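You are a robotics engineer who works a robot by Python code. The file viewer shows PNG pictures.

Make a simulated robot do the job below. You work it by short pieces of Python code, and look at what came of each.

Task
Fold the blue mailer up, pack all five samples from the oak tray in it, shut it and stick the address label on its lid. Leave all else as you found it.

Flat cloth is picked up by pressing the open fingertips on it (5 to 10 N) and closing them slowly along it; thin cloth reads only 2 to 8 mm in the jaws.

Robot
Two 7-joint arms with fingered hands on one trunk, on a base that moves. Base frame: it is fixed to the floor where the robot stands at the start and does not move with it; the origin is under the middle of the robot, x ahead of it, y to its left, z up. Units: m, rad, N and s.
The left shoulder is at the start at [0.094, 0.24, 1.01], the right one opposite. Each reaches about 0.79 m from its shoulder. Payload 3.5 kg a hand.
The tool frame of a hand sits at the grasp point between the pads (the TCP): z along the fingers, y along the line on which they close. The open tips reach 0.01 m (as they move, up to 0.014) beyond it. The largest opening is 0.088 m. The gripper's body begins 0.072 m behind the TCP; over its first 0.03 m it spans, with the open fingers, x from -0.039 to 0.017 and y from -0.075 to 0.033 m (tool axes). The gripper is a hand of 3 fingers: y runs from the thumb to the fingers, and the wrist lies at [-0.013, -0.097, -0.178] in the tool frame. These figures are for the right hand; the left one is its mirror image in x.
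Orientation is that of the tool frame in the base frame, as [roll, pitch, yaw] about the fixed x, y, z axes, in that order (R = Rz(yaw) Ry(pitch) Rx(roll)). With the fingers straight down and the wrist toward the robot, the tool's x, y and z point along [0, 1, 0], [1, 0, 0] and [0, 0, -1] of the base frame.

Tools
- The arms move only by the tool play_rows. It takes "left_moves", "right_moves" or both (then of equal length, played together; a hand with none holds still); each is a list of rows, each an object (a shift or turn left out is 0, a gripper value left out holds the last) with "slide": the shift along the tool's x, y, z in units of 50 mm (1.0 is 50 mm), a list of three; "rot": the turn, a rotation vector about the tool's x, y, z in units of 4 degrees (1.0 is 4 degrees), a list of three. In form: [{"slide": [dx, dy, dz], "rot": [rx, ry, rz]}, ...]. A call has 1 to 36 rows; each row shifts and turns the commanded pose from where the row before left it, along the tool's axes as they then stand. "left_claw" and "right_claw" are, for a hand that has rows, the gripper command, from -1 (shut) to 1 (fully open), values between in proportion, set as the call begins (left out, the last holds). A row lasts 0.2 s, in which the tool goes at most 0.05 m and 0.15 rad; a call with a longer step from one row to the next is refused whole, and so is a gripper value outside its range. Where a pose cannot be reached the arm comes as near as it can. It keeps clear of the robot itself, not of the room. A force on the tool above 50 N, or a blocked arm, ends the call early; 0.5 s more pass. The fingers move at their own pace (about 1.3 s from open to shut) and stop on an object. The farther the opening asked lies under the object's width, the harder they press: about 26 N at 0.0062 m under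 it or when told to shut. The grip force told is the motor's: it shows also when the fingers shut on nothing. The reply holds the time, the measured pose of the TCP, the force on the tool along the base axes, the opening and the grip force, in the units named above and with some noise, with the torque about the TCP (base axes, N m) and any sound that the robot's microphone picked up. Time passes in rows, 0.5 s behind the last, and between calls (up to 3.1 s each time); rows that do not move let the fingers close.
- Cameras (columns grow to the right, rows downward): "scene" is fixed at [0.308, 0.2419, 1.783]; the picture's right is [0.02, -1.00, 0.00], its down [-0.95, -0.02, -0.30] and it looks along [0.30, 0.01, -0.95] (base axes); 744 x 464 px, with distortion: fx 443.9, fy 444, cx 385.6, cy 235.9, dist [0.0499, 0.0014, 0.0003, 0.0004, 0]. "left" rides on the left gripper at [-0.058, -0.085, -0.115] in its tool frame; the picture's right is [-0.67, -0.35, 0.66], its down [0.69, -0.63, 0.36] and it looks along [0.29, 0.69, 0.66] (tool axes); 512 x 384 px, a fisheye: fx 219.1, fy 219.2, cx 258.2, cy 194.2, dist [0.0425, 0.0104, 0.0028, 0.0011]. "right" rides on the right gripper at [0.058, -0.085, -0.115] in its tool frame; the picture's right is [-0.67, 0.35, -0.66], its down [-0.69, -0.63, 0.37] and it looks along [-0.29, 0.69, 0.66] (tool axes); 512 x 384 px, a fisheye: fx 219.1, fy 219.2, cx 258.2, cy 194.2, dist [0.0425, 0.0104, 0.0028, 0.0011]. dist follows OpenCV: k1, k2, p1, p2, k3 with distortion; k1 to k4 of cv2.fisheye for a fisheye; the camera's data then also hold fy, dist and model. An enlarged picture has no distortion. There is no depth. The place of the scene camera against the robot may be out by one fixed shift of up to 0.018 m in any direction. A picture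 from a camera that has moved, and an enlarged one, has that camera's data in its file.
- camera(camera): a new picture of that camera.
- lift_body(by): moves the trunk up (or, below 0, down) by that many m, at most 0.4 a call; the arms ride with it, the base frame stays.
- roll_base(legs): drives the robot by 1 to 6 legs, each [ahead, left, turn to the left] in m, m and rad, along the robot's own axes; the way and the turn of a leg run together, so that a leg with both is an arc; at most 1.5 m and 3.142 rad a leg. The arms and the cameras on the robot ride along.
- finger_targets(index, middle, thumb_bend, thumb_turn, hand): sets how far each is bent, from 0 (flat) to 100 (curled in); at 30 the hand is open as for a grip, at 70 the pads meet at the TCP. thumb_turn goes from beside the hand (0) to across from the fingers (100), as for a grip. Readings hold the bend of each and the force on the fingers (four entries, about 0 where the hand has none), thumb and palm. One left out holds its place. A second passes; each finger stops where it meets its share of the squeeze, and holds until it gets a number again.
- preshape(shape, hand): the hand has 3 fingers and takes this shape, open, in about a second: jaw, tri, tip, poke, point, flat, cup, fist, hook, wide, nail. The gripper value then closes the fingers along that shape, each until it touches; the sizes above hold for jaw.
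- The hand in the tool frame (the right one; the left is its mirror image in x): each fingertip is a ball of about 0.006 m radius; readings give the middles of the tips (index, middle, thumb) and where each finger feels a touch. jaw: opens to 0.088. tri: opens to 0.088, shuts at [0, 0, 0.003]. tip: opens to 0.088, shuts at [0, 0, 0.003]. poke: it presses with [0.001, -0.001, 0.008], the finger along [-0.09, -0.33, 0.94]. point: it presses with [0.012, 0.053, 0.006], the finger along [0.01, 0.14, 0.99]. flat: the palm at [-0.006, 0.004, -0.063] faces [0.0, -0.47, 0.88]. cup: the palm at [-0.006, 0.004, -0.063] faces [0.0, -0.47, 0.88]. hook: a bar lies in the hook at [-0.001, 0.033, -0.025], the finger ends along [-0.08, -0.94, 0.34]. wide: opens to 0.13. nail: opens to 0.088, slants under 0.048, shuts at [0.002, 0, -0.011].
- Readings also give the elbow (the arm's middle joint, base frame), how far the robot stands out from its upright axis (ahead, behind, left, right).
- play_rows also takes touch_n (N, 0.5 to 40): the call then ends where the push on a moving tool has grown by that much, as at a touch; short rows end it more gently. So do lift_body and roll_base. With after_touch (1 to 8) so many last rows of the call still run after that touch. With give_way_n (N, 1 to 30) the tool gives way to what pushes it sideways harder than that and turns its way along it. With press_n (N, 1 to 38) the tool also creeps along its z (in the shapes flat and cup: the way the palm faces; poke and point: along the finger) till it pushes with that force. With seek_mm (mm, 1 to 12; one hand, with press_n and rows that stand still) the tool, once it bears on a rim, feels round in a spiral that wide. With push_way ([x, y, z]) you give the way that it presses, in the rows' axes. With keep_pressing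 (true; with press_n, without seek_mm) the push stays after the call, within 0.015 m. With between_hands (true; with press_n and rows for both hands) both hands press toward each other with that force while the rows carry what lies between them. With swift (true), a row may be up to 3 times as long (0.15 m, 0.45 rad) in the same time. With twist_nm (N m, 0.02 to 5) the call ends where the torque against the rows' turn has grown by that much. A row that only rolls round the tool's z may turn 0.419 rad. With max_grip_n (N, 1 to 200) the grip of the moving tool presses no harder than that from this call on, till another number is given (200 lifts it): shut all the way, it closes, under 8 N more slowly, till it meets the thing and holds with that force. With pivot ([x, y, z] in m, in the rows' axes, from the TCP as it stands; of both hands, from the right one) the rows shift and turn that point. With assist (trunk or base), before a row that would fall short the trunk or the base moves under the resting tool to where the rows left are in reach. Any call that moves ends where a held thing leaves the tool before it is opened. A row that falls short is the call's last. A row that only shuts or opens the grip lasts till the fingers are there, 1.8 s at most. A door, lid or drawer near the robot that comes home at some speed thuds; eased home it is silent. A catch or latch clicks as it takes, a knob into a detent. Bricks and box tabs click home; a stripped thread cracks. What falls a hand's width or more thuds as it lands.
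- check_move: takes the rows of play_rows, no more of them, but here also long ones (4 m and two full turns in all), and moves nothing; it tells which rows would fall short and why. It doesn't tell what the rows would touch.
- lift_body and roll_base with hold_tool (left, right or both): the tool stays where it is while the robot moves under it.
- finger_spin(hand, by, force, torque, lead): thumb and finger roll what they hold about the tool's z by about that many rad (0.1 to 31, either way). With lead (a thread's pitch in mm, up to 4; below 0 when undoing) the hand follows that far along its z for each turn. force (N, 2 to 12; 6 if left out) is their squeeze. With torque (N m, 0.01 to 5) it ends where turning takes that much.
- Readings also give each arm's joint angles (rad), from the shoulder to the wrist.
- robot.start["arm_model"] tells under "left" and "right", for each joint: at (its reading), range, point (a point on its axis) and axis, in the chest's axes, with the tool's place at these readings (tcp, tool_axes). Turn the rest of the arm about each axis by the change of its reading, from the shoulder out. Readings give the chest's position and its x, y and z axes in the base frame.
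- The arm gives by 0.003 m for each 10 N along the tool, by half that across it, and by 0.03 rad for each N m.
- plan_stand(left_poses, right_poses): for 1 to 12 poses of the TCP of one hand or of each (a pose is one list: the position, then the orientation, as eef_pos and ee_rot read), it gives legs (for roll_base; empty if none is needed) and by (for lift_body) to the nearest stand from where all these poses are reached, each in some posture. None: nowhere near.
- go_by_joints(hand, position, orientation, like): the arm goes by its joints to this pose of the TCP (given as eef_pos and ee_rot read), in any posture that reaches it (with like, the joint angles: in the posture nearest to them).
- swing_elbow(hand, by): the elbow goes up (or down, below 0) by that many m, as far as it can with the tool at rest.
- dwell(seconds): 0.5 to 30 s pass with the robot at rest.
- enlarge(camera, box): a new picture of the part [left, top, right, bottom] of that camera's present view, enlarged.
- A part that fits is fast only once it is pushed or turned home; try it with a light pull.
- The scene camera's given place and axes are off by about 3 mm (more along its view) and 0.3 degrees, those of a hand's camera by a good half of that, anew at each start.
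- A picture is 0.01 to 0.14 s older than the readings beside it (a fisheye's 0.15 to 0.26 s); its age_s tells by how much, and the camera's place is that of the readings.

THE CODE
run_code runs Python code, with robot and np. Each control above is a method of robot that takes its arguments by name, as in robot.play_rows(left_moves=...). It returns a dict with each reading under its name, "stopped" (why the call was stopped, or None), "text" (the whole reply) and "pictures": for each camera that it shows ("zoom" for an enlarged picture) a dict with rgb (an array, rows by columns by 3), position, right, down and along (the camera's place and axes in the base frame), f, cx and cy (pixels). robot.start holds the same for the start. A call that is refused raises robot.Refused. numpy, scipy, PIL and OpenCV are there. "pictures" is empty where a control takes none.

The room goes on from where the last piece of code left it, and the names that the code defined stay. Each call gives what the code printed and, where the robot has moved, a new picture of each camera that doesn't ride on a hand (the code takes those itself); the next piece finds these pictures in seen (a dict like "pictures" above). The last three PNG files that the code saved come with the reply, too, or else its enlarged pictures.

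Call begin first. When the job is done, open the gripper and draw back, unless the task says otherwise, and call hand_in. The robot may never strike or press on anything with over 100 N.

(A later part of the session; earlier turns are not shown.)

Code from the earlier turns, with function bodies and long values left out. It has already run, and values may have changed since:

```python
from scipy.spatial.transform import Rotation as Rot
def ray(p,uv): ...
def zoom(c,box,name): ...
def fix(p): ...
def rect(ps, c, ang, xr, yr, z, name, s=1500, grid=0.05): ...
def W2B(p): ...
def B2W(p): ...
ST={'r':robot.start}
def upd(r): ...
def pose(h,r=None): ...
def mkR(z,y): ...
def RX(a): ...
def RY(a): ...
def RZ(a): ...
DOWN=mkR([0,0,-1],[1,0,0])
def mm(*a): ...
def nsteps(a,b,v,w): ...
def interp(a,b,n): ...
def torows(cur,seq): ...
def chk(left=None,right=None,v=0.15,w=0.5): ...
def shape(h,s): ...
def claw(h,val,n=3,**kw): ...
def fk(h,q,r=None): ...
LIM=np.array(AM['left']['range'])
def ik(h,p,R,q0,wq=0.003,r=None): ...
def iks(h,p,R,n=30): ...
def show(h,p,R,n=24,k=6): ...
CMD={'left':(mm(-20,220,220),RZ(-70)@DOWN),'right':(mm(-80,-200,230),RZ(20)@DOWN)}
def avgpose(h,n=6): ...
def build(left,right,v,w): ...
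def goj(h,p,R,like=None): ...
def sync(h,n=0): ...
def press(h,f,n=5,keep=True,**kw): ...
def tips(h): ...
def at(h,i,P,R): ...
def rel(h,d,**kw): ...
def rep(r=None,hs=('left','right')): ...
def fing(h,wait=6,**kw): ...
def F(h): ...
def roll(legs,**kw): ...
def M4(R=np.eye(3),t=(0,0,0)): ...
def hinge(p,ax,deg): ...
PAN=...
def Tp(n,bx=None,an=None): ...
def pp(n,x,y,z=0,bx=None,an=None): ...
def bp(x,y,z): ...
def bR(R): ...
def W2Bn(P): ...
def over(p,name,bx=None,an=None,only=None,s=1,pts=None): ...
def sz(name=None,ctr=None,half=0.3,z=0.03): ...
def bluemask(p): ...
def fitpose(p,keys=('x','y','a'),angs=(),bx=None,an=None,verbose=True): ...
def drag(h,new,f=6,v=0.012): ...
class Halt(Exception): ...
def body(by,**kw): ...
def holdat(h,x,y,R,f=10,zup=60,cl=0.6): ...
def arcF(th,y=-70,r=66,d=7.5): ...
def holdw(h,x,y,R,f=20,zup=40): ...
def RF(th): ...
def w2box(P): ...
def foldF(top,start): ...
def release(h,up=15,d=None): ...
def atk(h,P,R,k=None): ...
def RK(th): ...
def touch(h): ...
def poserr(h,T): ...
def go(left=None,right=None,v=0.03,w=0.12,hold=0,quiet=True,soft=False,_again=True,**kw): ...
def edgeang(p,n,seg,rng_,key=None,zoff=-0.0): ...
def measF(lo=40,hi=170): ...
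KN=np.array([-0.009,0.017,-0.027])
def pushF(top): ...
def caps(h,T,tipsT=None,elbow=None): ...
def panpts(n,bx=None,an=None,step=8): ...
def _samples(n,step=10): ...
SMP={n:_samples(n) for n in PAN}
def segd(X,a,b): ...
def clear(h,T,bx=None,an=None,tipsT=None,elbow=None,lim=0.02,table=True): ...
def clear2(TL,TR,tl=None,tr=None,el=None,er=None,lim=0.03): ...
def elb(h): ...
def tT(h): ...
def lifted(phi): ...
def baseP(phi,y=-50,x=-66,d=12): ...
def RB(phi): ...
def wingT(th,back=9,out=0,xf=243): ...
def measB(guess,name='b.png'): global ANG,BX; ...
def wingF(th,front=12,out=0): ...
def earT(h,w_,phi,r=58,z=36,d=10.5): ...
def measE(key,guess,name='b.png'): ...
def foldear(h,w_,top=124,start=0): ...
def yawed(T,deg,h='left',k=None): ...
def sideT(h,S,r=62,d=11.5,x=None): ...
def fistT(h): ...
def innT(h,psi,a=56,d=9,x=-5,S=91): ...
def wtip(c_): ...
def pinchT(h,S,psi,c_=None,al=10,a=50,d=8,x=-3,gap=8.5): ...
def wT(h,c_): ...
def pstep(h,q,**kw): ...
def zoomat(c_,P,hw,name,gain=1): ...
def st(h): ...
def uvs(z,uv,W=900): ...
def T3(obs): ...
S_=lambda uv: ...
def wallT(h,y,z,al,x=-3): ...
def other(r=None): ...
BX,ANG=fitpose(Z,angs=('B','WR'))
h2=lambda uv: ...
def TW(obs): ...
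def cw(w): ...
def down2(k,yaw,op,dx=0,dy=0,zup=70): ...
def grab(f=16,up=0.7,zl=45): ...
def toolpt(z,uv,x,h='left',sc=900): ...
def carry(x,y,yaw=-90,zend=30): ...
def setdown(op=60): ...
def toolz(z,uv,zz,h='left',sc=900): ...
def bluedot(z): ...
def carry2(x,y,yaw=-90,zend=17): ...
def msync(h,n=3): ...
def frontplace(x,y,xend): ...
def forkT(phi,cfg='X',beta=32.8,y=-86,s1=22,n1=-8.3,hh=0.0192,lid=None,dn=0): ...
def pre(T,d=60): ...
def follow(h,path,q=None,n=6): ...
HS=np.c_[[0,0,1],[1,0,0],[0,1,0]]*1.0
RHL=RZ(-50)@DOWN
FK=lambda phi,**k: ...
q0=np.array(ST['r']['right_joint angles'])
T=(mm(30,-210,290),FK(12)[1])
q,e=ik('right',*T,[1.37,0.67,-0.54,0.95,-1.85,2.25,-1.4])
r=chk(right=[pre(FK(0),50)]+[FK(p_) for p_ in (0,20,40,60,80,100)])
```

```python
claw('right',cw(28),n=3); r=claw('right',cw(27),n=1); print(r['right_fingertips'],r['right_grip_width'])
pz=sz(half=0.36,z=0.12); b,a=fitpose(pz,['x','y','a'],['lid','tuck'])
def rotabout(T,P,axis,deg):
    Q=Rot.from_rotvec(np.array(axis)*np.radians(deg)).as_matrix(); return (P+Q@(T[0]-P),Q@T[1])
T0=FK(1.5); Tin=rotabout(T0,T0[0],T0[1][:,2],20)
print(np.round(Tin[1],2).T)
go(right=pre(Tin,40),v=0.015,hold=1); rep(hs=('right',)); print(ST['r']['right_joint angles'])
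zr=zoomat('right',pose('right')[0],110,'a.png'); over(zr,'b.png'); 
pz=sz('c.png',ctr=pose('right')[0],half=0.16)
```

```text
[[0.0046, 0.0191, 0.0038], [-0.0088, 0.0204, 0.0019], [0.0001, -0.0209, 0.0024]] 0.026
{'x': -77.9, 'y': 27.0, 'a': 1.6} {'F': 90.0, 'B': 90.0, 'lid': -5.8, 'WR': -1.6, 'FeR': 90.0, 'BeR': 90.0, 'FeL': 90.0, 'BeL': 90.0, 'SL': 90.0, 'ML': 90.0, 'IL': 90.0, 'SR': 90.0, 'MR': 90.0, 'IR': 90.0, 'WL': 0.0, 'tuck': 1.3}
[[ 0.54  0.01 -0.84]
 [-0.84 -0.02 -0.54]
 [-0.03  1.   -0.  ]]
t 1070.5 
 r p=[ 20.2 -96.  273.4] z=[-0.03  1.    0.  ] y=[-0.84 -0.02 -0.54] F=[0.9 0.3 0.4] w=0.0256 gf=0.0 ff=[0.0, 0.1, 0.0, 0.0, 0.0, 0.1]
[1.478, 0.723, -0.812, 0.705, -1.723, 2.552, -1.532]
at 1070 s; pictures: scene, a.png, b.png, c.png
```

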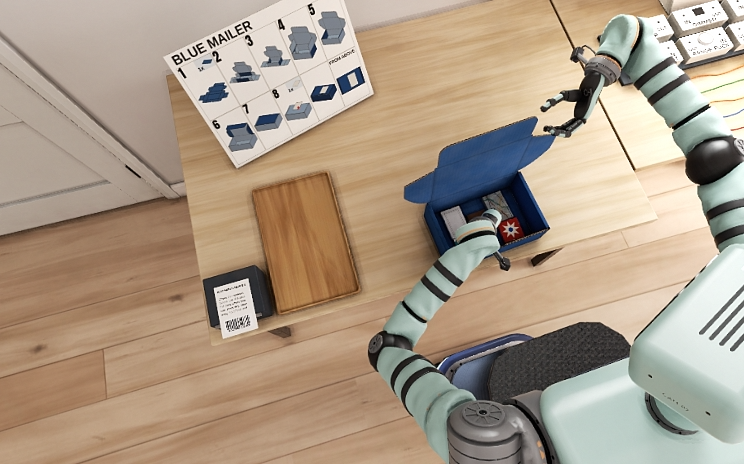

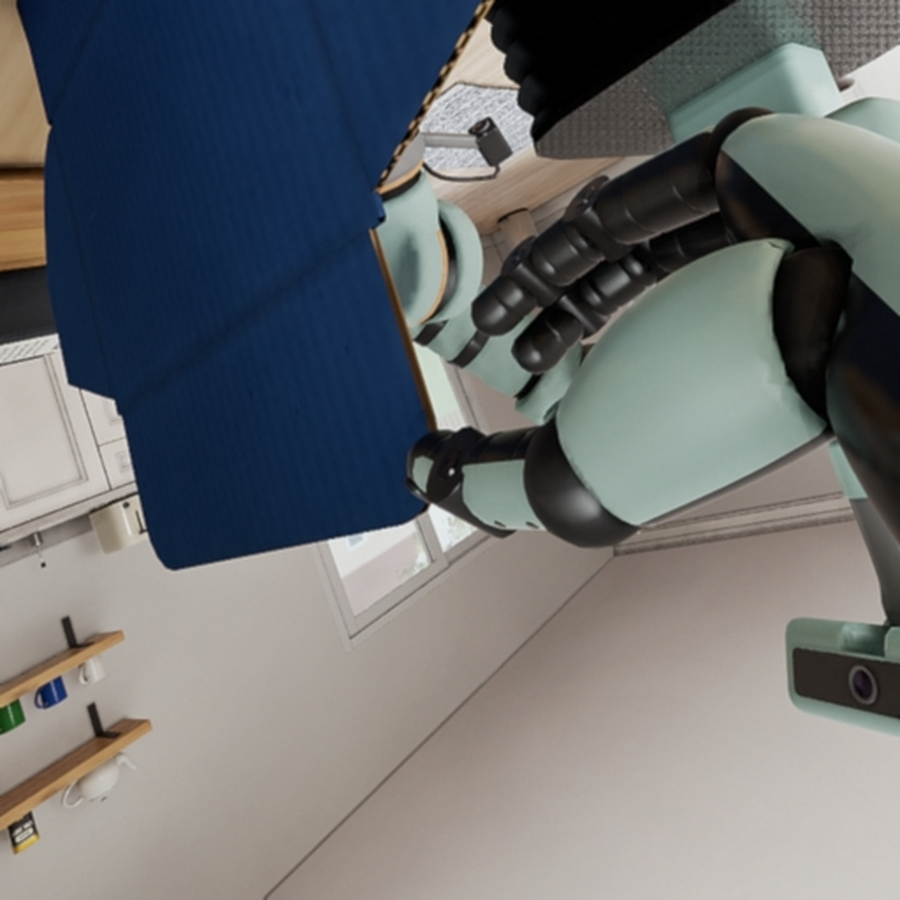

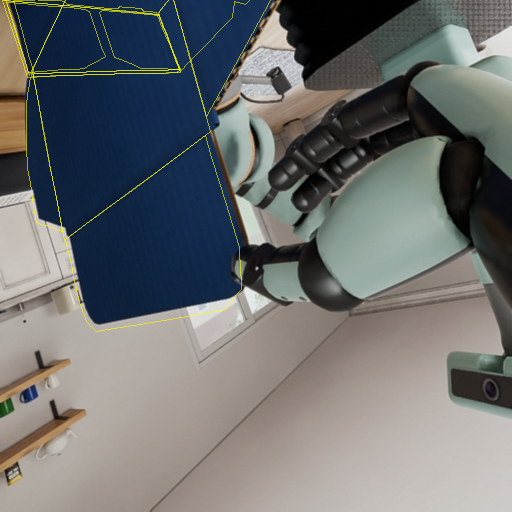

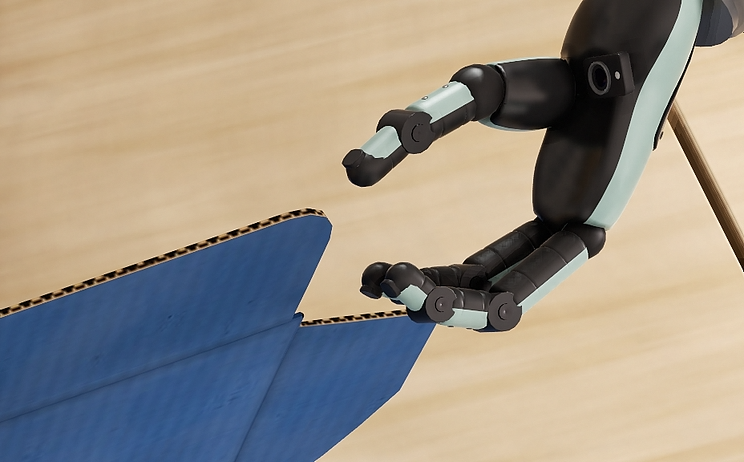

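```python
k=zr['rgb'].shape[1]/900
def lineX(pa,ua,pb,ub):
    "points seen at ua in pa that lie on the plane through pb's centre and its pixels ub"
    d=ray(pb,ub); n=np.cross(d[0],d[1]); o=np.array(pb['position']); oa=np.array(pa['position']); out=[]
    for da in ray(pa,ua): out.append(w2box(B2W(oa+da*((o-oa)@n)/(da@n))))
    return np.round(out,1)
print('top',lineX(pz,[(10,311),(290,213)],zr,[(180*k,569*k),(395*k,524*k)]))
print('crease',lineX(pz,[(10,417),(290,319)],zr,[(130*k,410*k),(365*k,236*k)]))
print('corner',T3([(pz,(301,315)),(zr,(385*k,219*k))]))
print('model crease',np.round(w2box(pp('lid',305,-110.5)),1),'top',np.round(w2box(pp('tuck',377,-80)),1))
print('tips',[np.round(w2box(pose('right')[0]+pose('right')[1]@np.array(t)),1) for t in ST['r']['right_fingertips']])
```

```text
top [[101.5  17.5 295.5]
 [102.9 -88.2 294.9]]
crease [[  92.8    6.6  229.2]
 [  93.3 -106.   229.3]]
corner (array([  92.3, -112.9,  227.7]), array([2.3, 2.3]))
model crease [  92.8 -110.5  229.2] top [ 98.5 -80.  300.9]
tips [array([  81. , -121.8,  259.2]), array([  72.7, -123.7,  269.8]), array([ 112.3, -123.1,  284.6])]
at 1070 s; pictures: none, as the robot has not moved
```

```python
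PAN['tuck']=('lid',(305,0,0),(0,-1,0),[(305,-106),(349,-106),(365,-99),(372,-83),(372,83),(365,99),(349,106),(305,106)])
try:
    SMP['tuck']=SMP['tuck'][SMP['tuck'][:,0]<=0.3725]
except Exception as ex: print(ex)
ANG.update(tuck=-2,lid=-6)
FK=lambda phi,**k:forkT(phi,'Y',**{'s1':19,'y':-82,'hh':0.0197,'beta':31.5,**k})
T0=FK(-2); Tin=rotabout(T0,T0[0],T0[1][:,2],20)
msync('right',1)
go(right=pre(Tin,40),v=0.005)
r=go(right=Tin,v=0.004,touch_n=2.5); print(r['stopped']); rep(hs=('right',))
if not r['stopped']:
    r=go(right=[T0,FK(8),FK(16),FK(25)],v=0.004,w=0.04,hold=1,soft=True); rep(hs=('right','left'))
zr=zoomat('right',pose('right')[0],110,'a.png')
pz=sz('c.png',ctr=bp(60,-40,230),half=0.25)
```

```text
None
t 1074.4 
 r p=[ 18.8 -56.8 266.4] z=[-0.03  1.   -0.  ] y=[-0.86 -0.03 -0.51] F=[-0.3 -0.3  0. ] w=0.0256 gf=0.0 ff=[0.0, 0.0, 0.0, 0.0, 0.1, 0.0]
t 1080.2 
 r p=[  2.8 -56.8 264.9] z=[-0.02  1.   -0.  ] y=[-0.22 -0.01 -0.97] F=[-0.9  0.7 -0.2] w=0.0266 gf=0.5 ff=[5.4, 0.0, 0.0, 0.1, 4.5, 0.0]
 l p=[-97.8  27.2  18.3] z=[ 0.   -0.01 -1.  ] y=[ 0.66 -0.75  0.01] F=[ 0.9 -1.1 14.5] w=0.0001 gf=26.0 ff=[0.0, 0.1, 0.0, 0.1, 0.0, 0.0]
  right_touch: [[0.007, 0.0159, 0.0026], -, [-0.0003, -0.0159, 0.0021]]
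at 1080 s; pictures: scene, a.png, c.png
```

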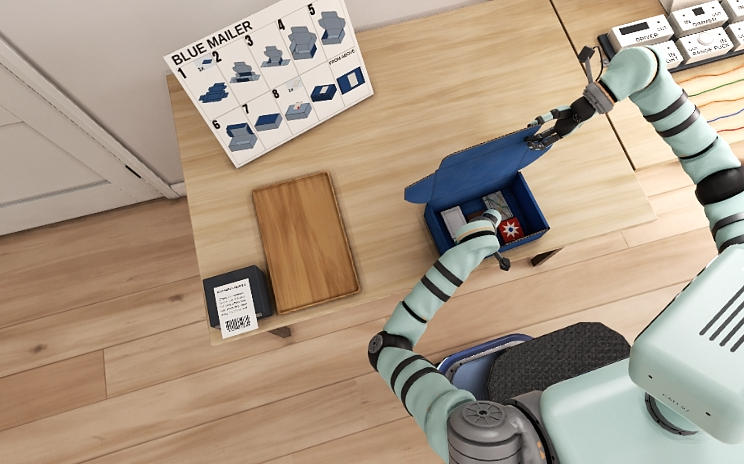

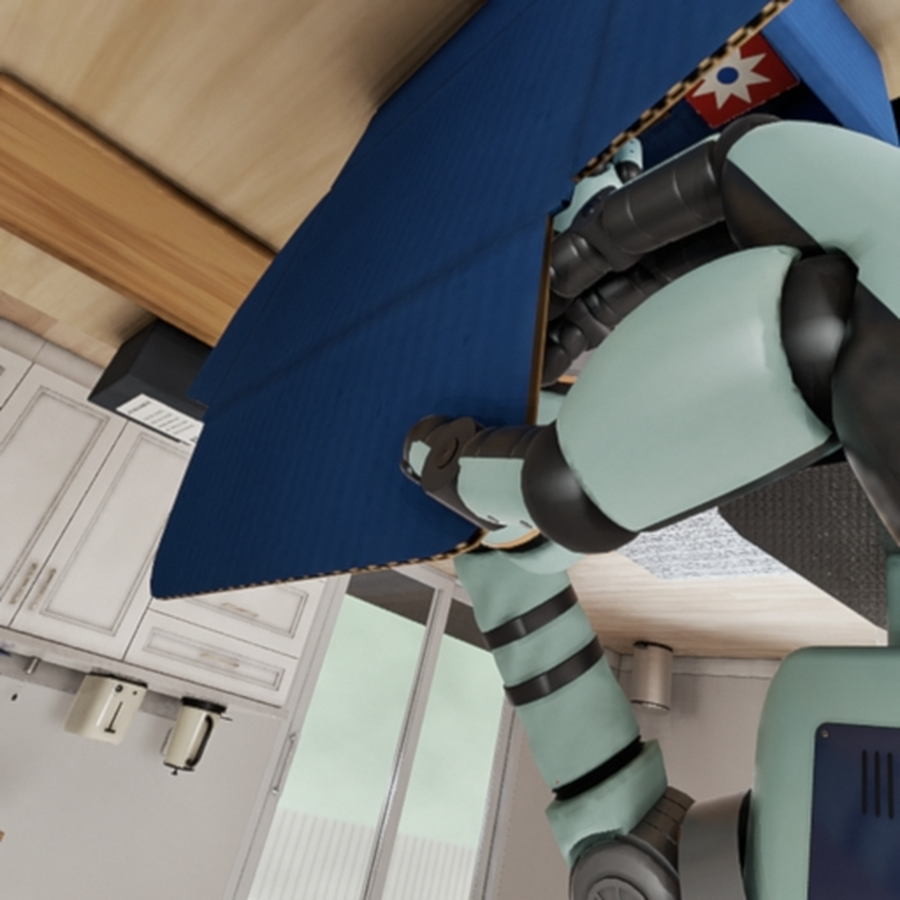

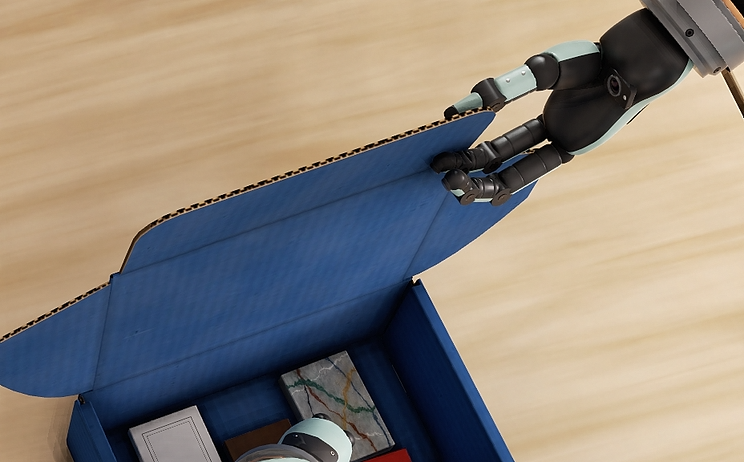

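```python
r=go(right=[FK(p_) for p_ in (33,41,49,57,65)],v=0.004,w=0.04,hold=1,soft=True); rep(hs=('right','left'))
zr=zoomat('right',pose('right')[0],130,'a.png')
pz=sz('c.png',half=0.36,z=0.12)
an=dict(ANG);an['tuck']=60
b,a=fitpose(pz,[],['lid','tuck'],an=an); over(zr,'b.png',b,a)
```

```text
t 1084.9 
 r p=[-17.9 -58.7 248.7] z=[-0.03  1.   -0.  ] y=[ 0.46  0.01 -0.89] F=[-1.4  0.1  3.7] w=0.0274 gf=1.7 ff=[5.3, 0.0, 0.0, 0.0, 5.6, 0.0]
 l p=[-97.7  27.1  18.3] z=[ 0.   -0.01 -1.  ] y=[ 0.66 -0.75  0.01] F=[ 0.4  0.6 16.3] w=0.0001 gf=26.7 ff=[0.0, 0.0, 0.0, 0.0, 0.0, 0.0]
  right_touch: [[0.0086, 0.0154, 0.0026], -, [0.0001, -0.019, 0.0016]]
{'x': -77.9, 'y': 27.0, 'a': 1.6} {'F': 90.0, 'B': 90.0, 'lid': -4.0, 'WR': -1.6, 'FeR': 90.0, 'BeR': 90.0, 'FeL': 90.0, 'BeL': 90.0, 'SL': 90.0, 'ML': 90.0, 'IL': 90.0, 'SR': 90.0, 'MR': 90.0, 'IR': 90.0, 'WL': 0.0, 'tuck': 41.1}
at 1085 s; pictures: scene, a.png, c.png, b.png
```

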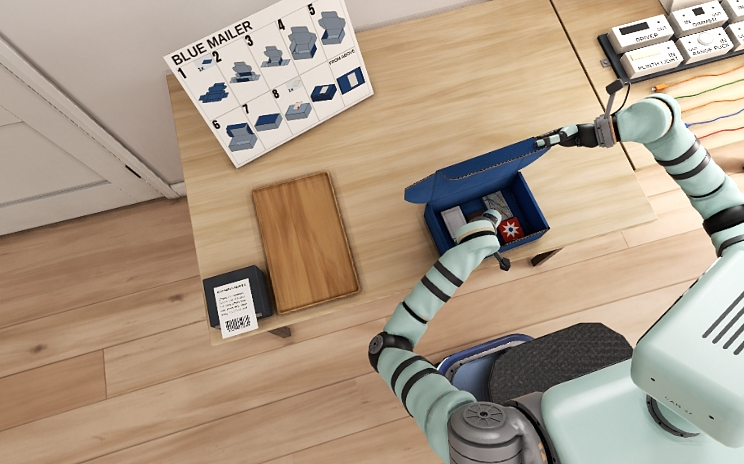

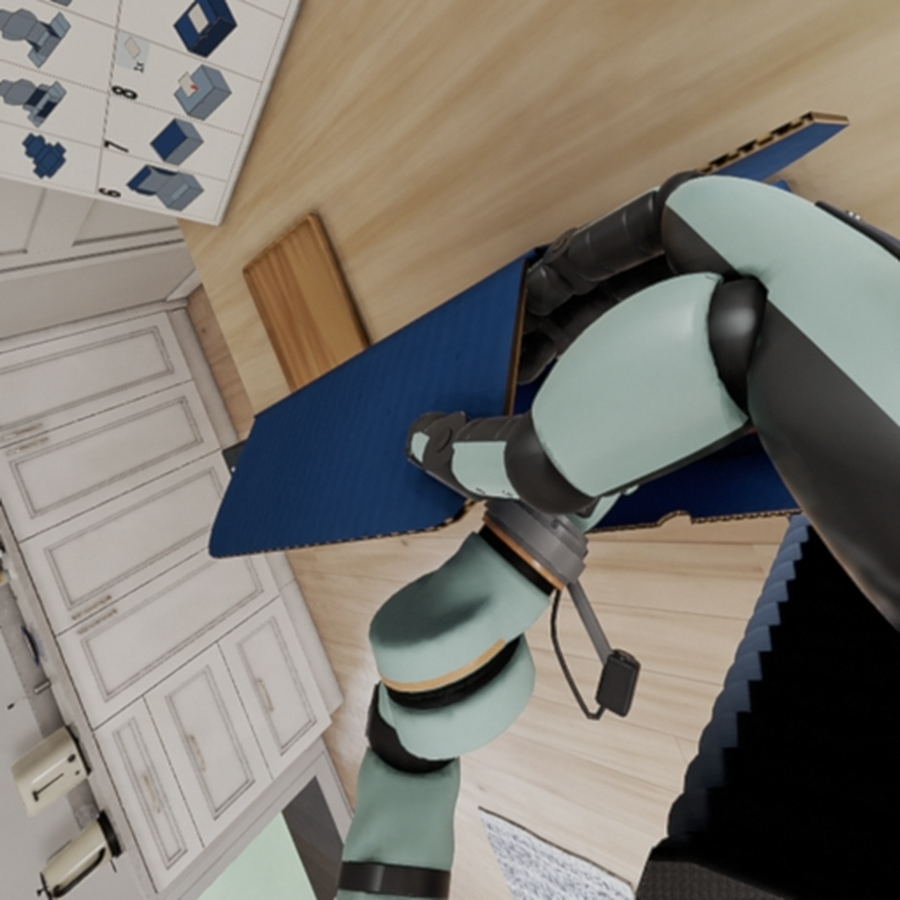

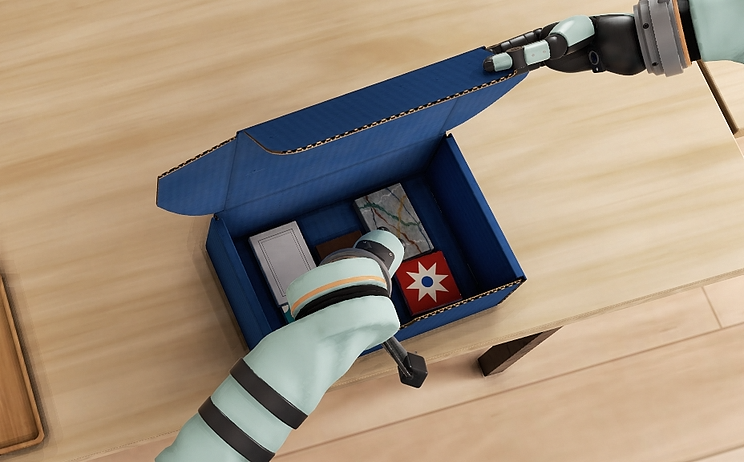

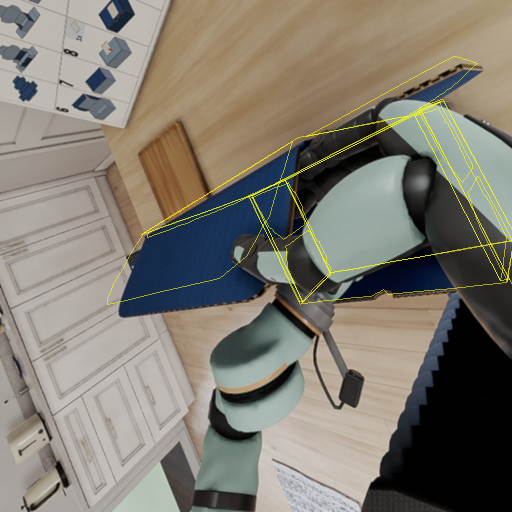

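```python
def meas(name=None,tk=(20,130),wings=()):
    pz=sz(name,half=0.36,z=0.12)
    b,a=fitpose(pz,['x','y','a'],['lid']+list(wings),verbose=False)
    old=ANG['lid']; ANG['lid']=a['lid']; oldb=dict(BX); BX.update(x=b['x'],y=b['y'],a=b['a'])
    t=edgeang(pz,'tuck',[(372,-60),(372,75)],tk); ANG['lid']=old; BX.update(oldb)
    print('box',np.round([b['x']*1000,b['y']*1000,b['a']],1),'lid %.1f'%a['lid'],'tuck',t,{k:round(float(a[k]),1) for k in wings}); return pz,b,a,t[0]
_=meas()
r=go(right=[FK(p_,lid=-4) for p_ in (72,80,88,96)],v=0.004,w=0.04,hold=1,soft=True); rep(hs=('right',))
_=meas('c.png')
zr=zoomat('right',pose('right')[0],130,'a.png')
```

```text
box [-72.9  27.6   0.5] lid 6.0 tuck (23.0, 6.0) {}
t 1088.5 
 r p=[-26.1 -58.6 227.4] z=[-0.02  1.   -0.01] y=[ 0.87  0.01 -0.49] F=[-1.  -0.9  4.1] w=0.0231 gf=0.8 ff=[0.2, 2.8, 0.0, 0.1, 4.0, 0.0]
  right_touch: [-, [-0.0071, 0.045, -0.0275], [-0.0004, -0.0175, 0.0028]]
box [-76.4  28.2  -0.8] lid 4.6 tuck (54.0, 4.1) {}
at 1088 s; pictures: scene, c.png, a.png
```

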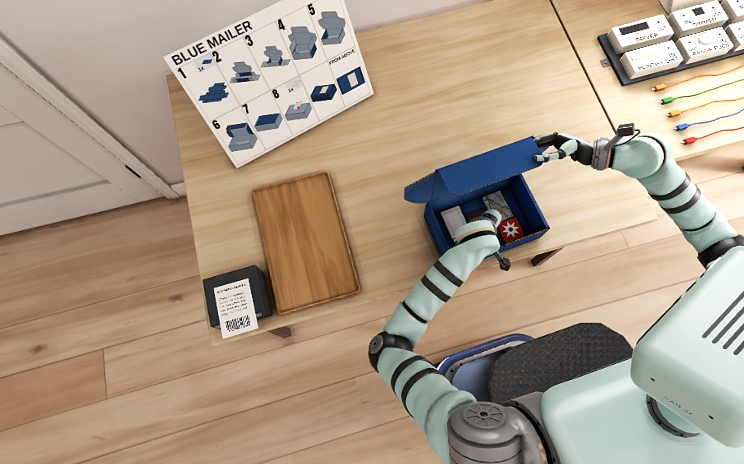

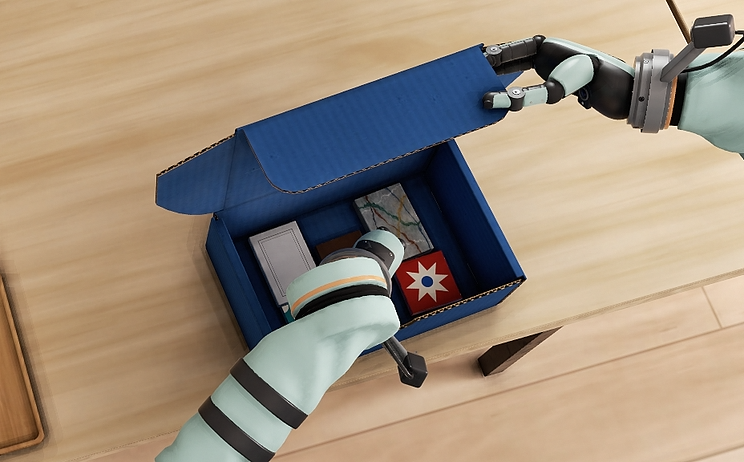

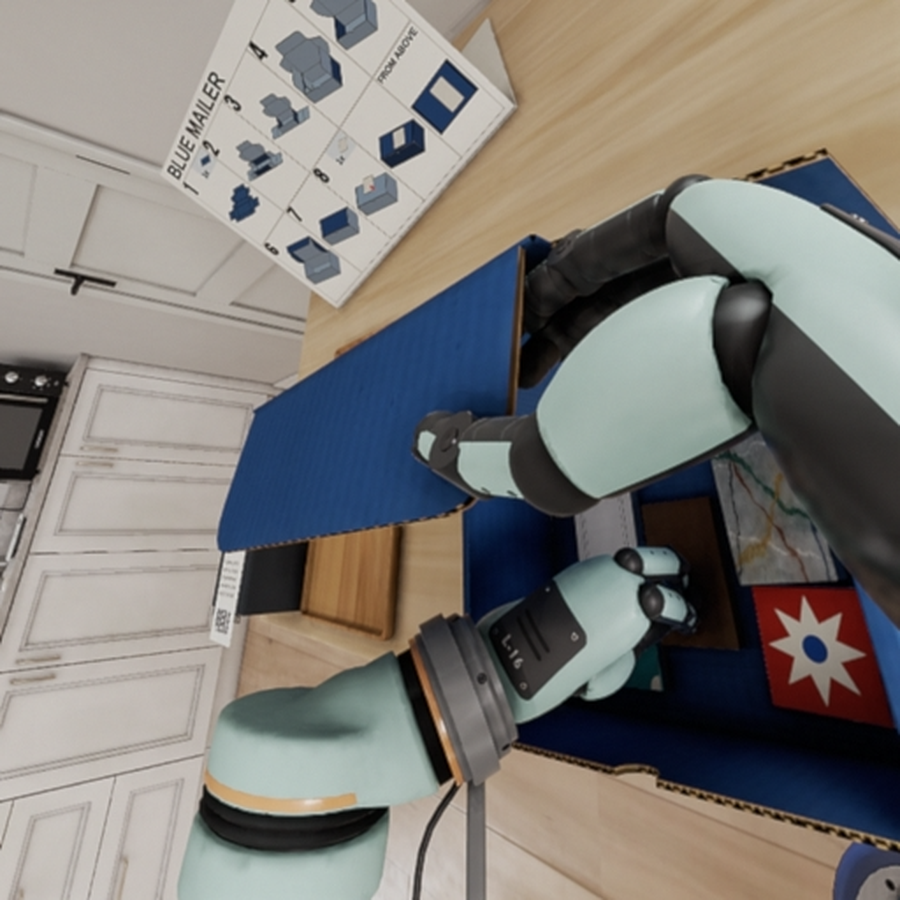

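```python
def meas(name=None,tk=(20,130),wings=(),box=False,**est):
    pz=sz(name,half=0.36,z=0.12); an=dict(ANG); an.update(est)
    b,a=fitpose(pz,['x','y','a'] if box else [],['lid']+list(wings),an=an,verbose=False)
    old=ANG['lid']; ANG['lid']=a['lid']; oldb=dict(BX); BX.update(x=b['x'],y=b['y'],a=b['a'])
    t=edgeang(pz,'tuck',[(372,-60),(372,75)],tk); ANG['lid']=old; BX.update(oldb); a['tuck']=t[0]
    print('box',np.round([b['x']*1000,b['y']*1000,b['a']],1),'lid %.1f'%a['lid'],'tuck',t,{k:round(float(a[k]),1) for k in wings}); return pz,b,a
_=meas(tuck=96)
r=go(right=[FK(p_,lid=-4) for p_ in (88,80,72,64)],v=0.004,w=0.04,hold=1,soft=True); rep(hs=('right',))
pz,b,a=meas('c.png',tuck=64)
```

```text
box [-77.9  27.    1.6] lid -5.1 tuck (97.5, 12.2) {}
t 1092.1 
 r p=[-22.1 -58.5 247. ] z=[-0.03  1.    0.  ] y=[ 0.48  0.02 -0.88] F=[-0.6  0.6  0.8] w=0.0252 gf=0.7 ff=[0.6, 0.0, 0.0, 0.0, 0.7, 0.0]
  right_touch: [[0.0091, 0.0164, 0.003], -, [-0.0056, -0.0166, 0.0034]]
box [-77.9  27.    1.6] lid -3.8 tuck (62.0, 10.6) {}
at 1092 s; pictures: scene, c.png
```

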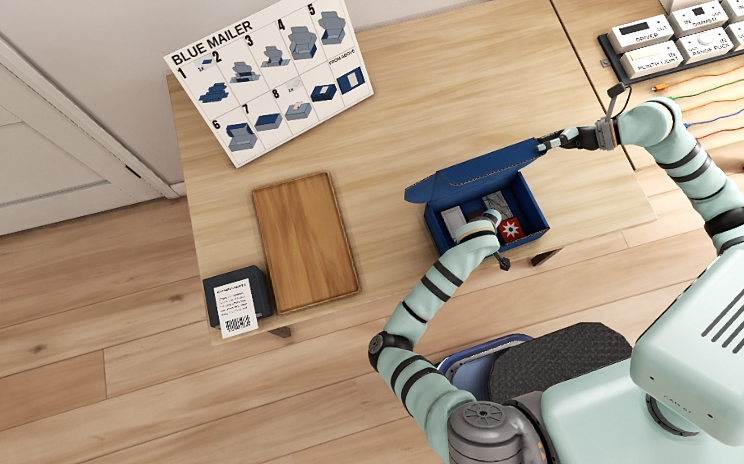

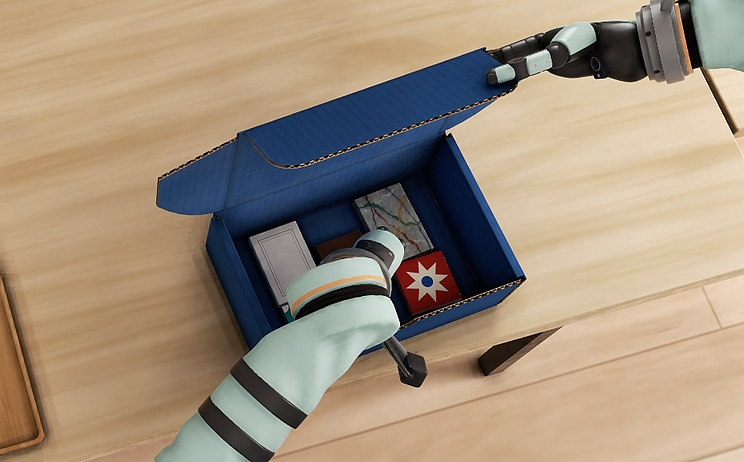

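```python
T1=FK(60,lid=-4); To=rotabout(T1,T1[0],T1[1][:,2],22)
go(right=To,v=0.004,w=0.05,soft=True); rep(hs=('right',))
go(right=pre(To,60),v=0.008,soft=True)
go(right=(mm(10,-220,290),To[1]))
pz,b,a=meas('c.png',tuck=60,wings=('WL','WR'))
ANG.update(lid=a['lid'],tuck=a['tuck'],WL=a['WL'],WR=a['WR'])
print(ST['r']['right_joint angles'])
def wingK(h,psi,bb=54,aa=62,d=10.0,lid=None,tilt=42):
    s=1 if h=='left' else -1; key='W'+h[0].upper(); an=dict(ANG); an[key]=psi
    if lid is not None: an['lid']=lid
    P=pp(key,155+aa,s*(110.5+bb),-d,an=an)
    yaw=np.interp(psi,[0,60,130],[102,92,82])
    k=KN.copy(); k[0]=np.interp(psi,[0,70,110],[0.008,0.003,-0.009])
    return atk(h,P,bR(RZ(-s*yaw)@RY(-tilt)@DOWN),k)
for psi in (0,30,60,90,130):
    T=wingK('right',psi); o=iks('right',*T,n=14); an=dict(ANG);an['WR']=psi
    print(psi,np.round(w2box(T[0])),clear('right',T,an=an))
    for m,q,e in o[:4]: print('   %.2f'%m,np.round(q,2),np.round(e*1000))
print(KN)
```

```text
t 1094.3 
 r p=[-20.9 -57.9 249.5] z=[-0.03  1.    0.  ] y=[ 0.04  0.   -1.  ] F=[ 0.2 -0.1  0.2] w=0.0251 gf=0.1 ff=[0.1, 0.0, 0.0, 0.1, 0.1, 0.1]
box [-77.9  27.    1.6] lid -4.4 tuck (58.0, 10.6) {'WL': 0.1, 'WR': -2.3}
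[1.087, 1.089, -0.354, 1.271, -1.728, 1.988, -1.862]
0 [  98. -158.  110.] [(6, 'palm', 'WR')]
30 [  69. -156.  112.] [(12, 'palm', 'WR')]
   0.90 [ 1.23  0.87 -1.17  0.93 -0.76  1.64  0.8 ] [-231. -367.  270.]
   0.89 [ 1.16  0.83 -0.97  0.93 -0.95  1.68  0.86] [-237. -365.  252.]
   0.89 [ 1.06  0.74 -0.66  0.92 -1.27  1.78  0.93] [-245. -354.  223.]
   0.70 [ 0.96  0.46  0.    0.91 -2.09  2.17  0.89] [-251. -301.  176.]
60 [  44. -141.  114.] [(17, 'palm', 'WR')]
   1.22 [ 1.17  1.01 -1.18  1.25 -0.59  1.3   0.94] [-257. -404.  277.]
   1.22 [ 1.13  0.99 -1.1   1.25 -0.66  1.32  0.97] [-260. -404.  268.]
   1.22 [ 1.12  0.99 -1.1   1.25 -0.66  1.32  0.98] [-260. -404.  267.]
   1.21 [ 1.04  0.95 -0.93  1.25 -0.82  1.35  1.05] [-267. -401.  248.]
90 [  25. -115.  115.] [(18, 'palm', 'WR')]
   1.05 [ 0.93  0.97 -0.83  1.46 -0.85  1.12  1.24] [-288. -413.  232.]
   1.05 [ 0.96  0.99 -0.89  1.46 -0.79  1.1   1.21] [-285. -415.  240.]
   1.04 [ 1.19  1.09 -1.29  1.47 -0.37  1.02  0.96] [-265. -418.  292.]
   1.04 [ 1.2   1.09 -1.3   1.47 -0.37  1.02  0.96] [-264. -418.  293.]
130 [ 26. -77. 114.] [(18, 'palm', 'WR')]
   0.94 [ 0.8   0.82 -0.61  1.57 -1.16  1.    1.54] [-303. -391.  185.]
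   0.94 [ 0.82  0.85 -0.67  1.57 -1.09  0.96  1.51] [-300. -396.  194.]
   0.93 [ 0.96  0.97 -0.92  1.58 -0.74  0.82  1.35] [-284. -410.  235.]
   0.93 [ 1.01  0.99 -1.    1.58 -0.64  0.8   1.29] [-279. -413.  247.]
[-0.009  0.017 -0.027]
at 1098 s; pictures: scene, c.png
```

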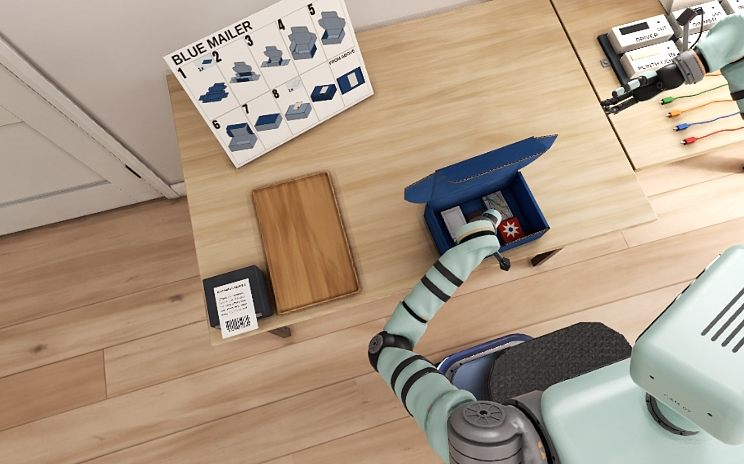

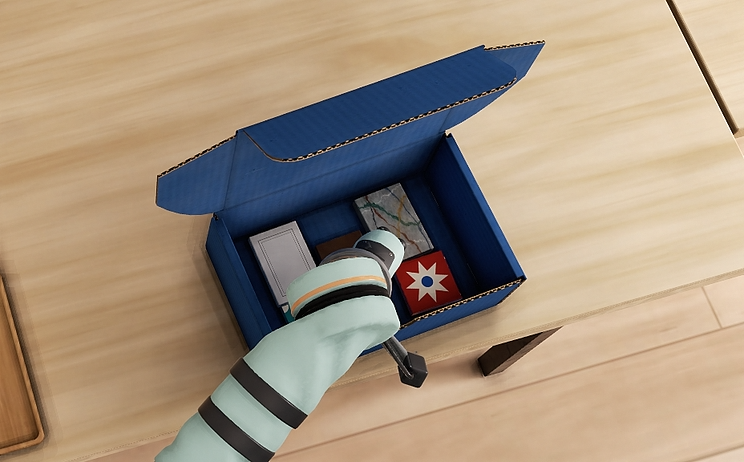

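```python
go(right=(mm(-40,-270,270),HS))
r=roll([[0.05,0,0]],hold_tool='left'); rep()
shape('right','fist'); fing('right',thumb_bend=30,thumb_turn=0)
T0=wingK('right',0,d=32)
path=[(T0[0]+mm(0,-90,60),T0[1]),(T0[0]+mm(0,-50,0),T0[1]),T0]+[wingK('right',p_) for p_ in (0,30,60,90,110,130)]
follow('right',path)
r=chk(right=path)
```

```text
None [0.2544, -0.1476, 0.347] [-481.   27.  360.]
t 1103.1 
 l p=[-97.6  26.9  18.2] z=[ 0.   -0.01 -1.  ] y=[ 0.66 -0.75  0.01] F=[-1.2  1.7 16. ] w=0.0001 gf=25.9 ff=[0.1, 0.0, 0.0, 0.0, 0.0, 0.1]
 r p=[   9.7 -271.4  270.2] z=[ 0.  1. -0.] y=[ 1. -0.  0.] F=[-0.5  0.5  0.1] w=0.0251 gf=0.0 ff=[0.0, 0.0, 0.0, 0.0, 0.0, 0.0]
right [100.0, 100.0, 30.0, 1.0] [[0.0046, -0.0052, -0.0482], [-0.0073, -0.006, -0.0482], [0.091, -0.0236, -0.0668]]
   [ 1.4   0.93 -1.41  0.65 -2.47 -2.18 -1.15] err 0.884 margin 0.00 [-170. -368.  314.]
   [ 1.34  0.79 -1.43  0.57 -2.53 -2.08 -1.29] err 0.000 margin 0.33 [-163. -338.  280.]
   [ 1.37  0.79 -1.46  0.73 -2.63 -1.84 -1.4 ] err 0.000 margin 0.23 [-160. -336.  286.]
   [ 1.35  0.9  -1.47  0.96 -2.68 -1.69 -1.47] err 0.000 margin 0.18 [-173. -366.  296.]
   [ 1.31  1.07 -1.47  1.28 -2.76 -1.4  -1.61] err 0.000 margin 0.10 [-202. -408.  310.]
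   [ 1.27  1.18 -1.47  1.52 -2.81 -1.13 -1.74] err 0.000 margin 0.06 [-222. -431.  319.]
   [ 1.23  1.21 -1.45  1.7  -2.84 -0.89 -1.84] err 0.000 margin 0.02 [-233. -440.  320.]
   [ 1.21  1.21 -1.43  1.79 -2.85 -0.73 -1.91] err 0.000 margin 0.01 [-234. -440.  315.]
   [ 1.21  1.17 -1.41  1.81 -2.86 -0.62 -1.96] err 0.000 margin 0.00 [-228. -434.  308.]
right hand would fall short: row 1, 2, 3, 4, 5, 6, 7, 8, 9, 10, 11, 12 (row 1: joint 7 at its end (1 is at the shoulder); short by 0.025 m and 0.401 rad; another posture of the arm reaches the last pose; with assist the robot looks for a place from which the rows are in reach)
right fingertips at the last pose, as now bent (base frame): [[0.728, -0.095, 0.867], [0.741, -0.093, 0.867], [0.65, -0.141, 0.869]]
at 1107 s; pictures: scene
```

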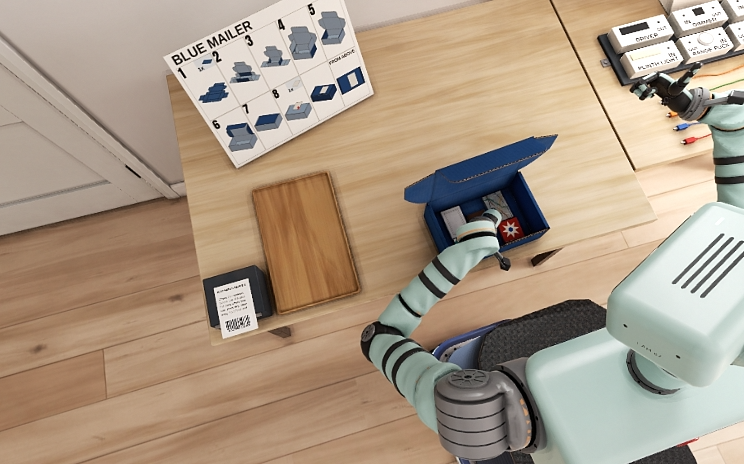

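```python
def jpath(h,q,n=7):
    q0=np.array(ST['r'][h+'_joint angles'])
    for t in np.linspace(0,1,n):
        a_,R_,P_,_=fk(h,q0+(q-q0)*t); print('  ',np.round(a_*1000),np.round(P_[5]*1000),clear(h,(a_,R_),lim=0.06,tipsT=ST['r'][h+'_fingertips'])[:2])
T=(mm(20,-240,240),T0[1])
q,e=ik('right',*T,[1.2,0.9,-1.1,1.0,-0.8,1.6,0.8]); print(np.round(q,2),e,ST['r']['right_joint angles']); jpath('right',q)
try: goj('right',*T,like=q)
except robot.Refused as ex: print('REFUSED',ex)
r=chk(right=path)
```

```text
[ 1.34  1.15 -1.12  0.96 -0.92  2.08  0.73] 1.4138835746157273e-05 [0.412, 0.738, 0.354, 1.707, -1.529, 1.258, -2.911]
   [   7. -272.  275.] [ -91. -449.  261.] []
   [  23. -217.  279.] [ -36. -410.  261.] []
   [  41. -180.  267.] [   4. -379.  261.] []
   [  51. -162.  243.] [  35. -363.  263.] [(46, 'palm', 'WR'), (49, 'index', 'WR')]
   [  49. -169.  219.] [  57. -365.  269.] [(57, 'palm', 'WR')]
   [  36. -198.  214.] [  71. -386.  283.] []
   [  20. -240.  240.] [  77. -423.  307.] []
t 1110.9 
 r p=[  20.1 -240.   241.9] z=[-0.16  0.65 -0.74] y=[-0.17  0.72  0.67] F=[-0.7 -0.7 -0.3] w=0.0752 gf=0.1 ff=[0.1, 0.1, 0.0, 0.0, 0.0, 0.0]
  q [1.314, 1.166, -1.072, 0.995, -0.932, 2.072, 0.754] elbow [-210. -422.  336.]
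every row is in reach
right fingertips at the last pose, as now bent (base frame): [[0.727, -0.095, 0.866], [0.739, -0.093, 0.866], [0.65, -0.142, 0.869]]
at 1111 s; pictures: scene
```

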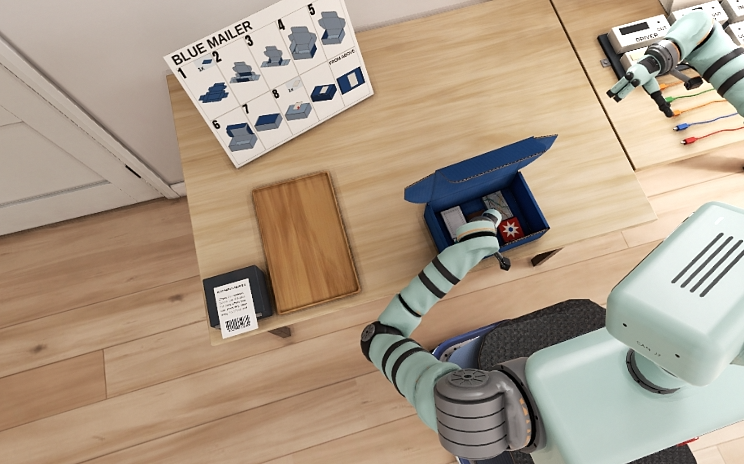

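```python
go(right=path[:3],v=0.015,hold=1)
zr=zoomat('right',pose('right')[0],130,'b.png')
r=go(right=[wingK('right',p_) for p_ in (0,12,25,38,50)],v=0.005,w=0.05,hold=1); rep(hs=('right','left'))
pz,b,a=meas('c.png',wings=('WR',),WR=48)
zr=zoomat('right',pose('right')[0],130,'a.png')
```

```text
t 1118.3 
 r p=[ -23.7 -119.3  114.8] z=[-0.07  0.67 -0.74] y=[-0.07  0.74  0.67] F=[ 1.8 -1.6  0.2] w=0.0749 gf=1.0 ff=[2.7, 0.0, 0.0, 0.0, 0.0, 0.1]
 l p=[-97.3  26.9  18.2] z=[ 0. -0. -1.] y=[ 0.66 -0.75  0.  ] F=[-0.9  0.8 13.9] w=0.0001 gf=25.8 ff=[0.0, 0.0, 0.0, 0.0, 0.0, 0.1]
  right_touch: [[0.0128, 0.019, -0.0255], -, -]
box [-77.9  27.    1.6] lid 8.7 tuck (57.5, 4.2) {'WR': 32.5}
at 1118 s; pictures: scene, b.png, c.png, a.png
```

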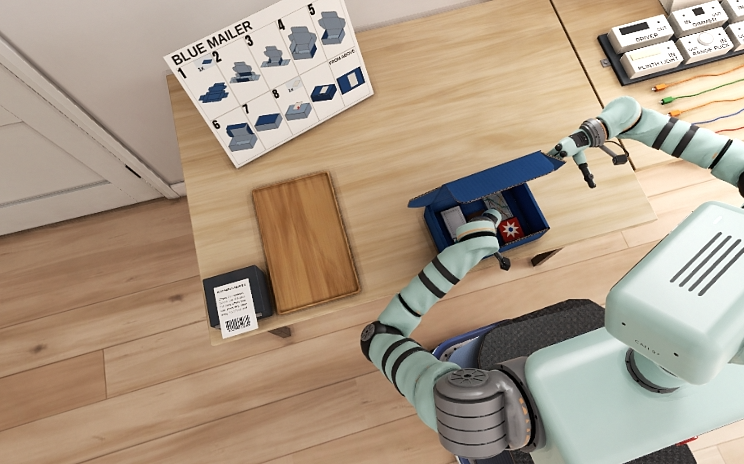

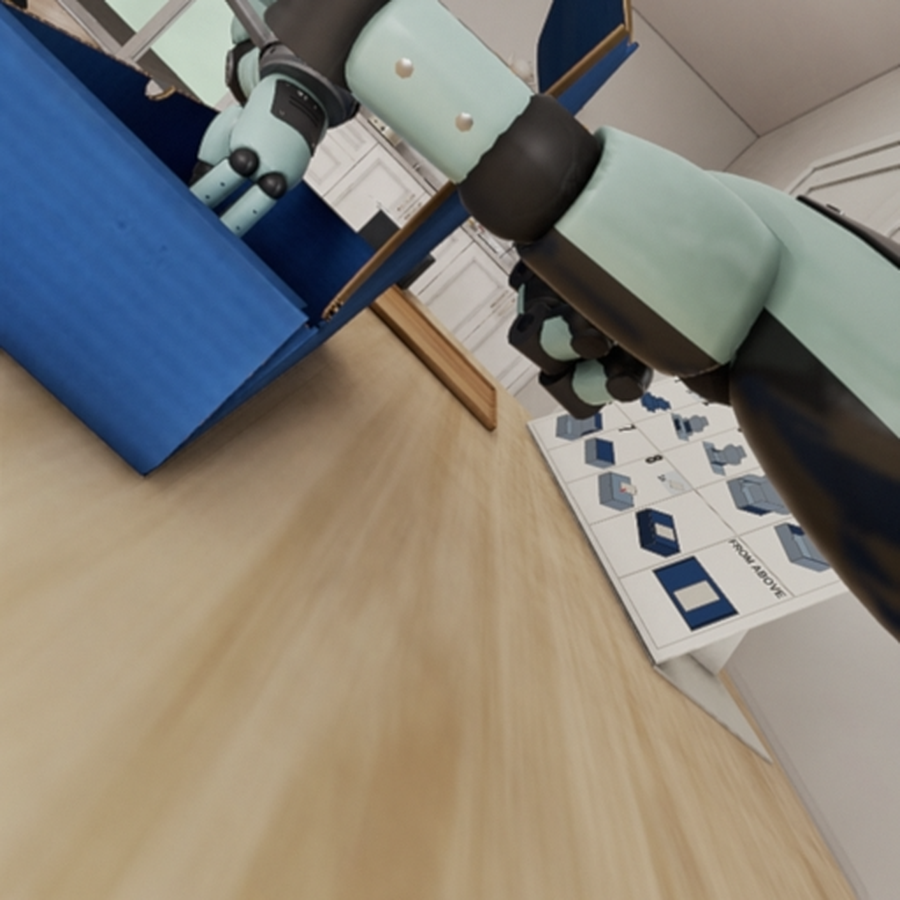

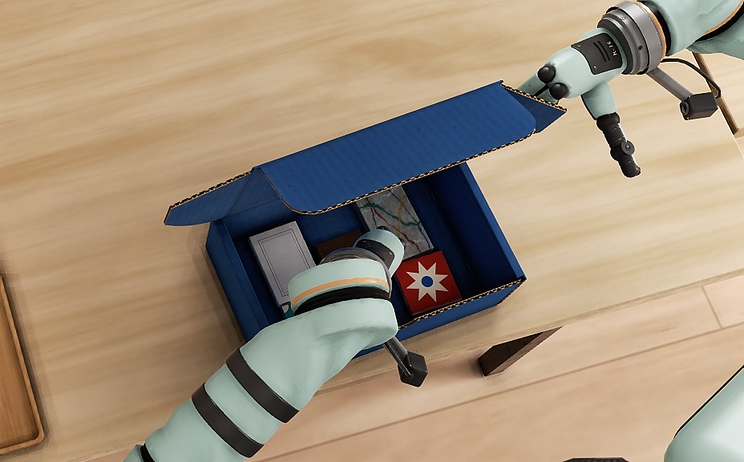

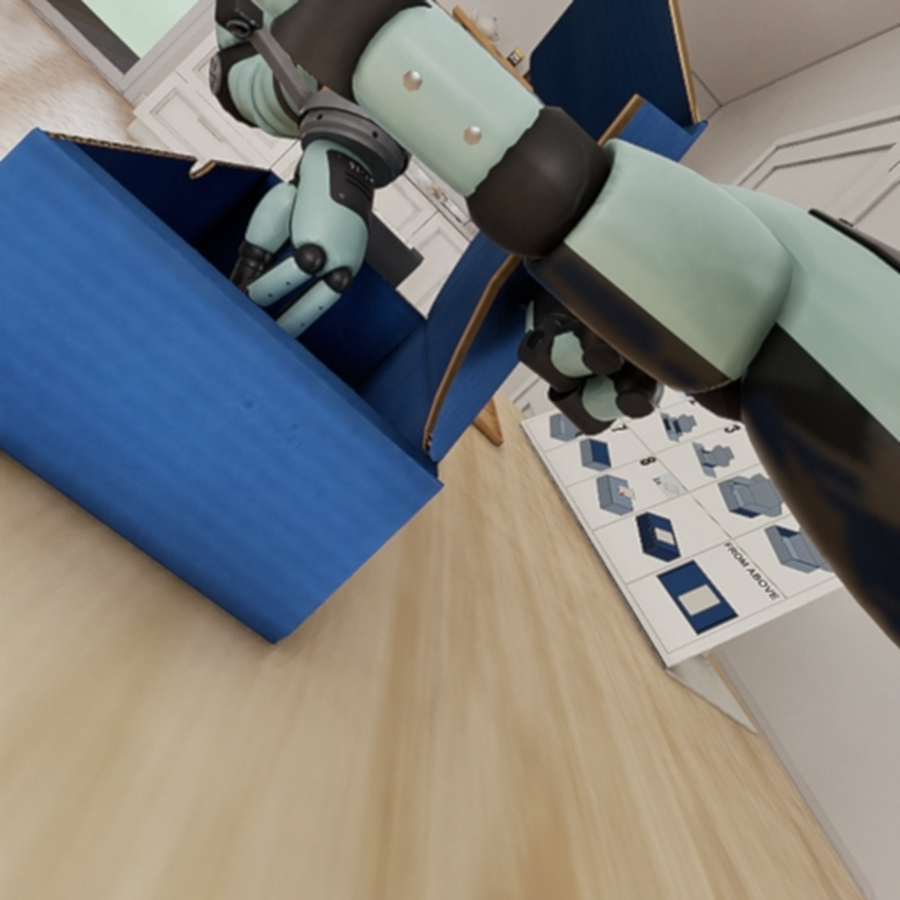

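```python
r=go(right=[wingK('right',p_,lid=7) for p_ in (50,62,75,90)],v=0.005,w=0.05,hold=1); rep(hs=('right',))
pz,b,a=meas('c.png',wings=(),WR=90,lid=7)
zr=zoomat('right',pose('right')[0],130,'a.png'); a['WR']=90; over(zr,'b.png',b,a,s=1.7)
```

```text
t 1121.3 
 r p=[-62.4 -87.1 104.2] z=[ 0.01  0.67 -0.74] y=[0.01 0.74 0.67] F=[ 1.8 -2.1  0.9] w=0.0755 gf=1.1 ff=[0.0, 2.2, 0.1, 0.0, 0.0, 0.1]
  right_touch: [-, [-0.0075, 0.0232, -0.0208], -]
box [-77.9  27.    1.6] lid 9.1 tuck (57.5, 4.4) {}
at 1121 s; pictures: scene, c.png, a.png, b.png
```

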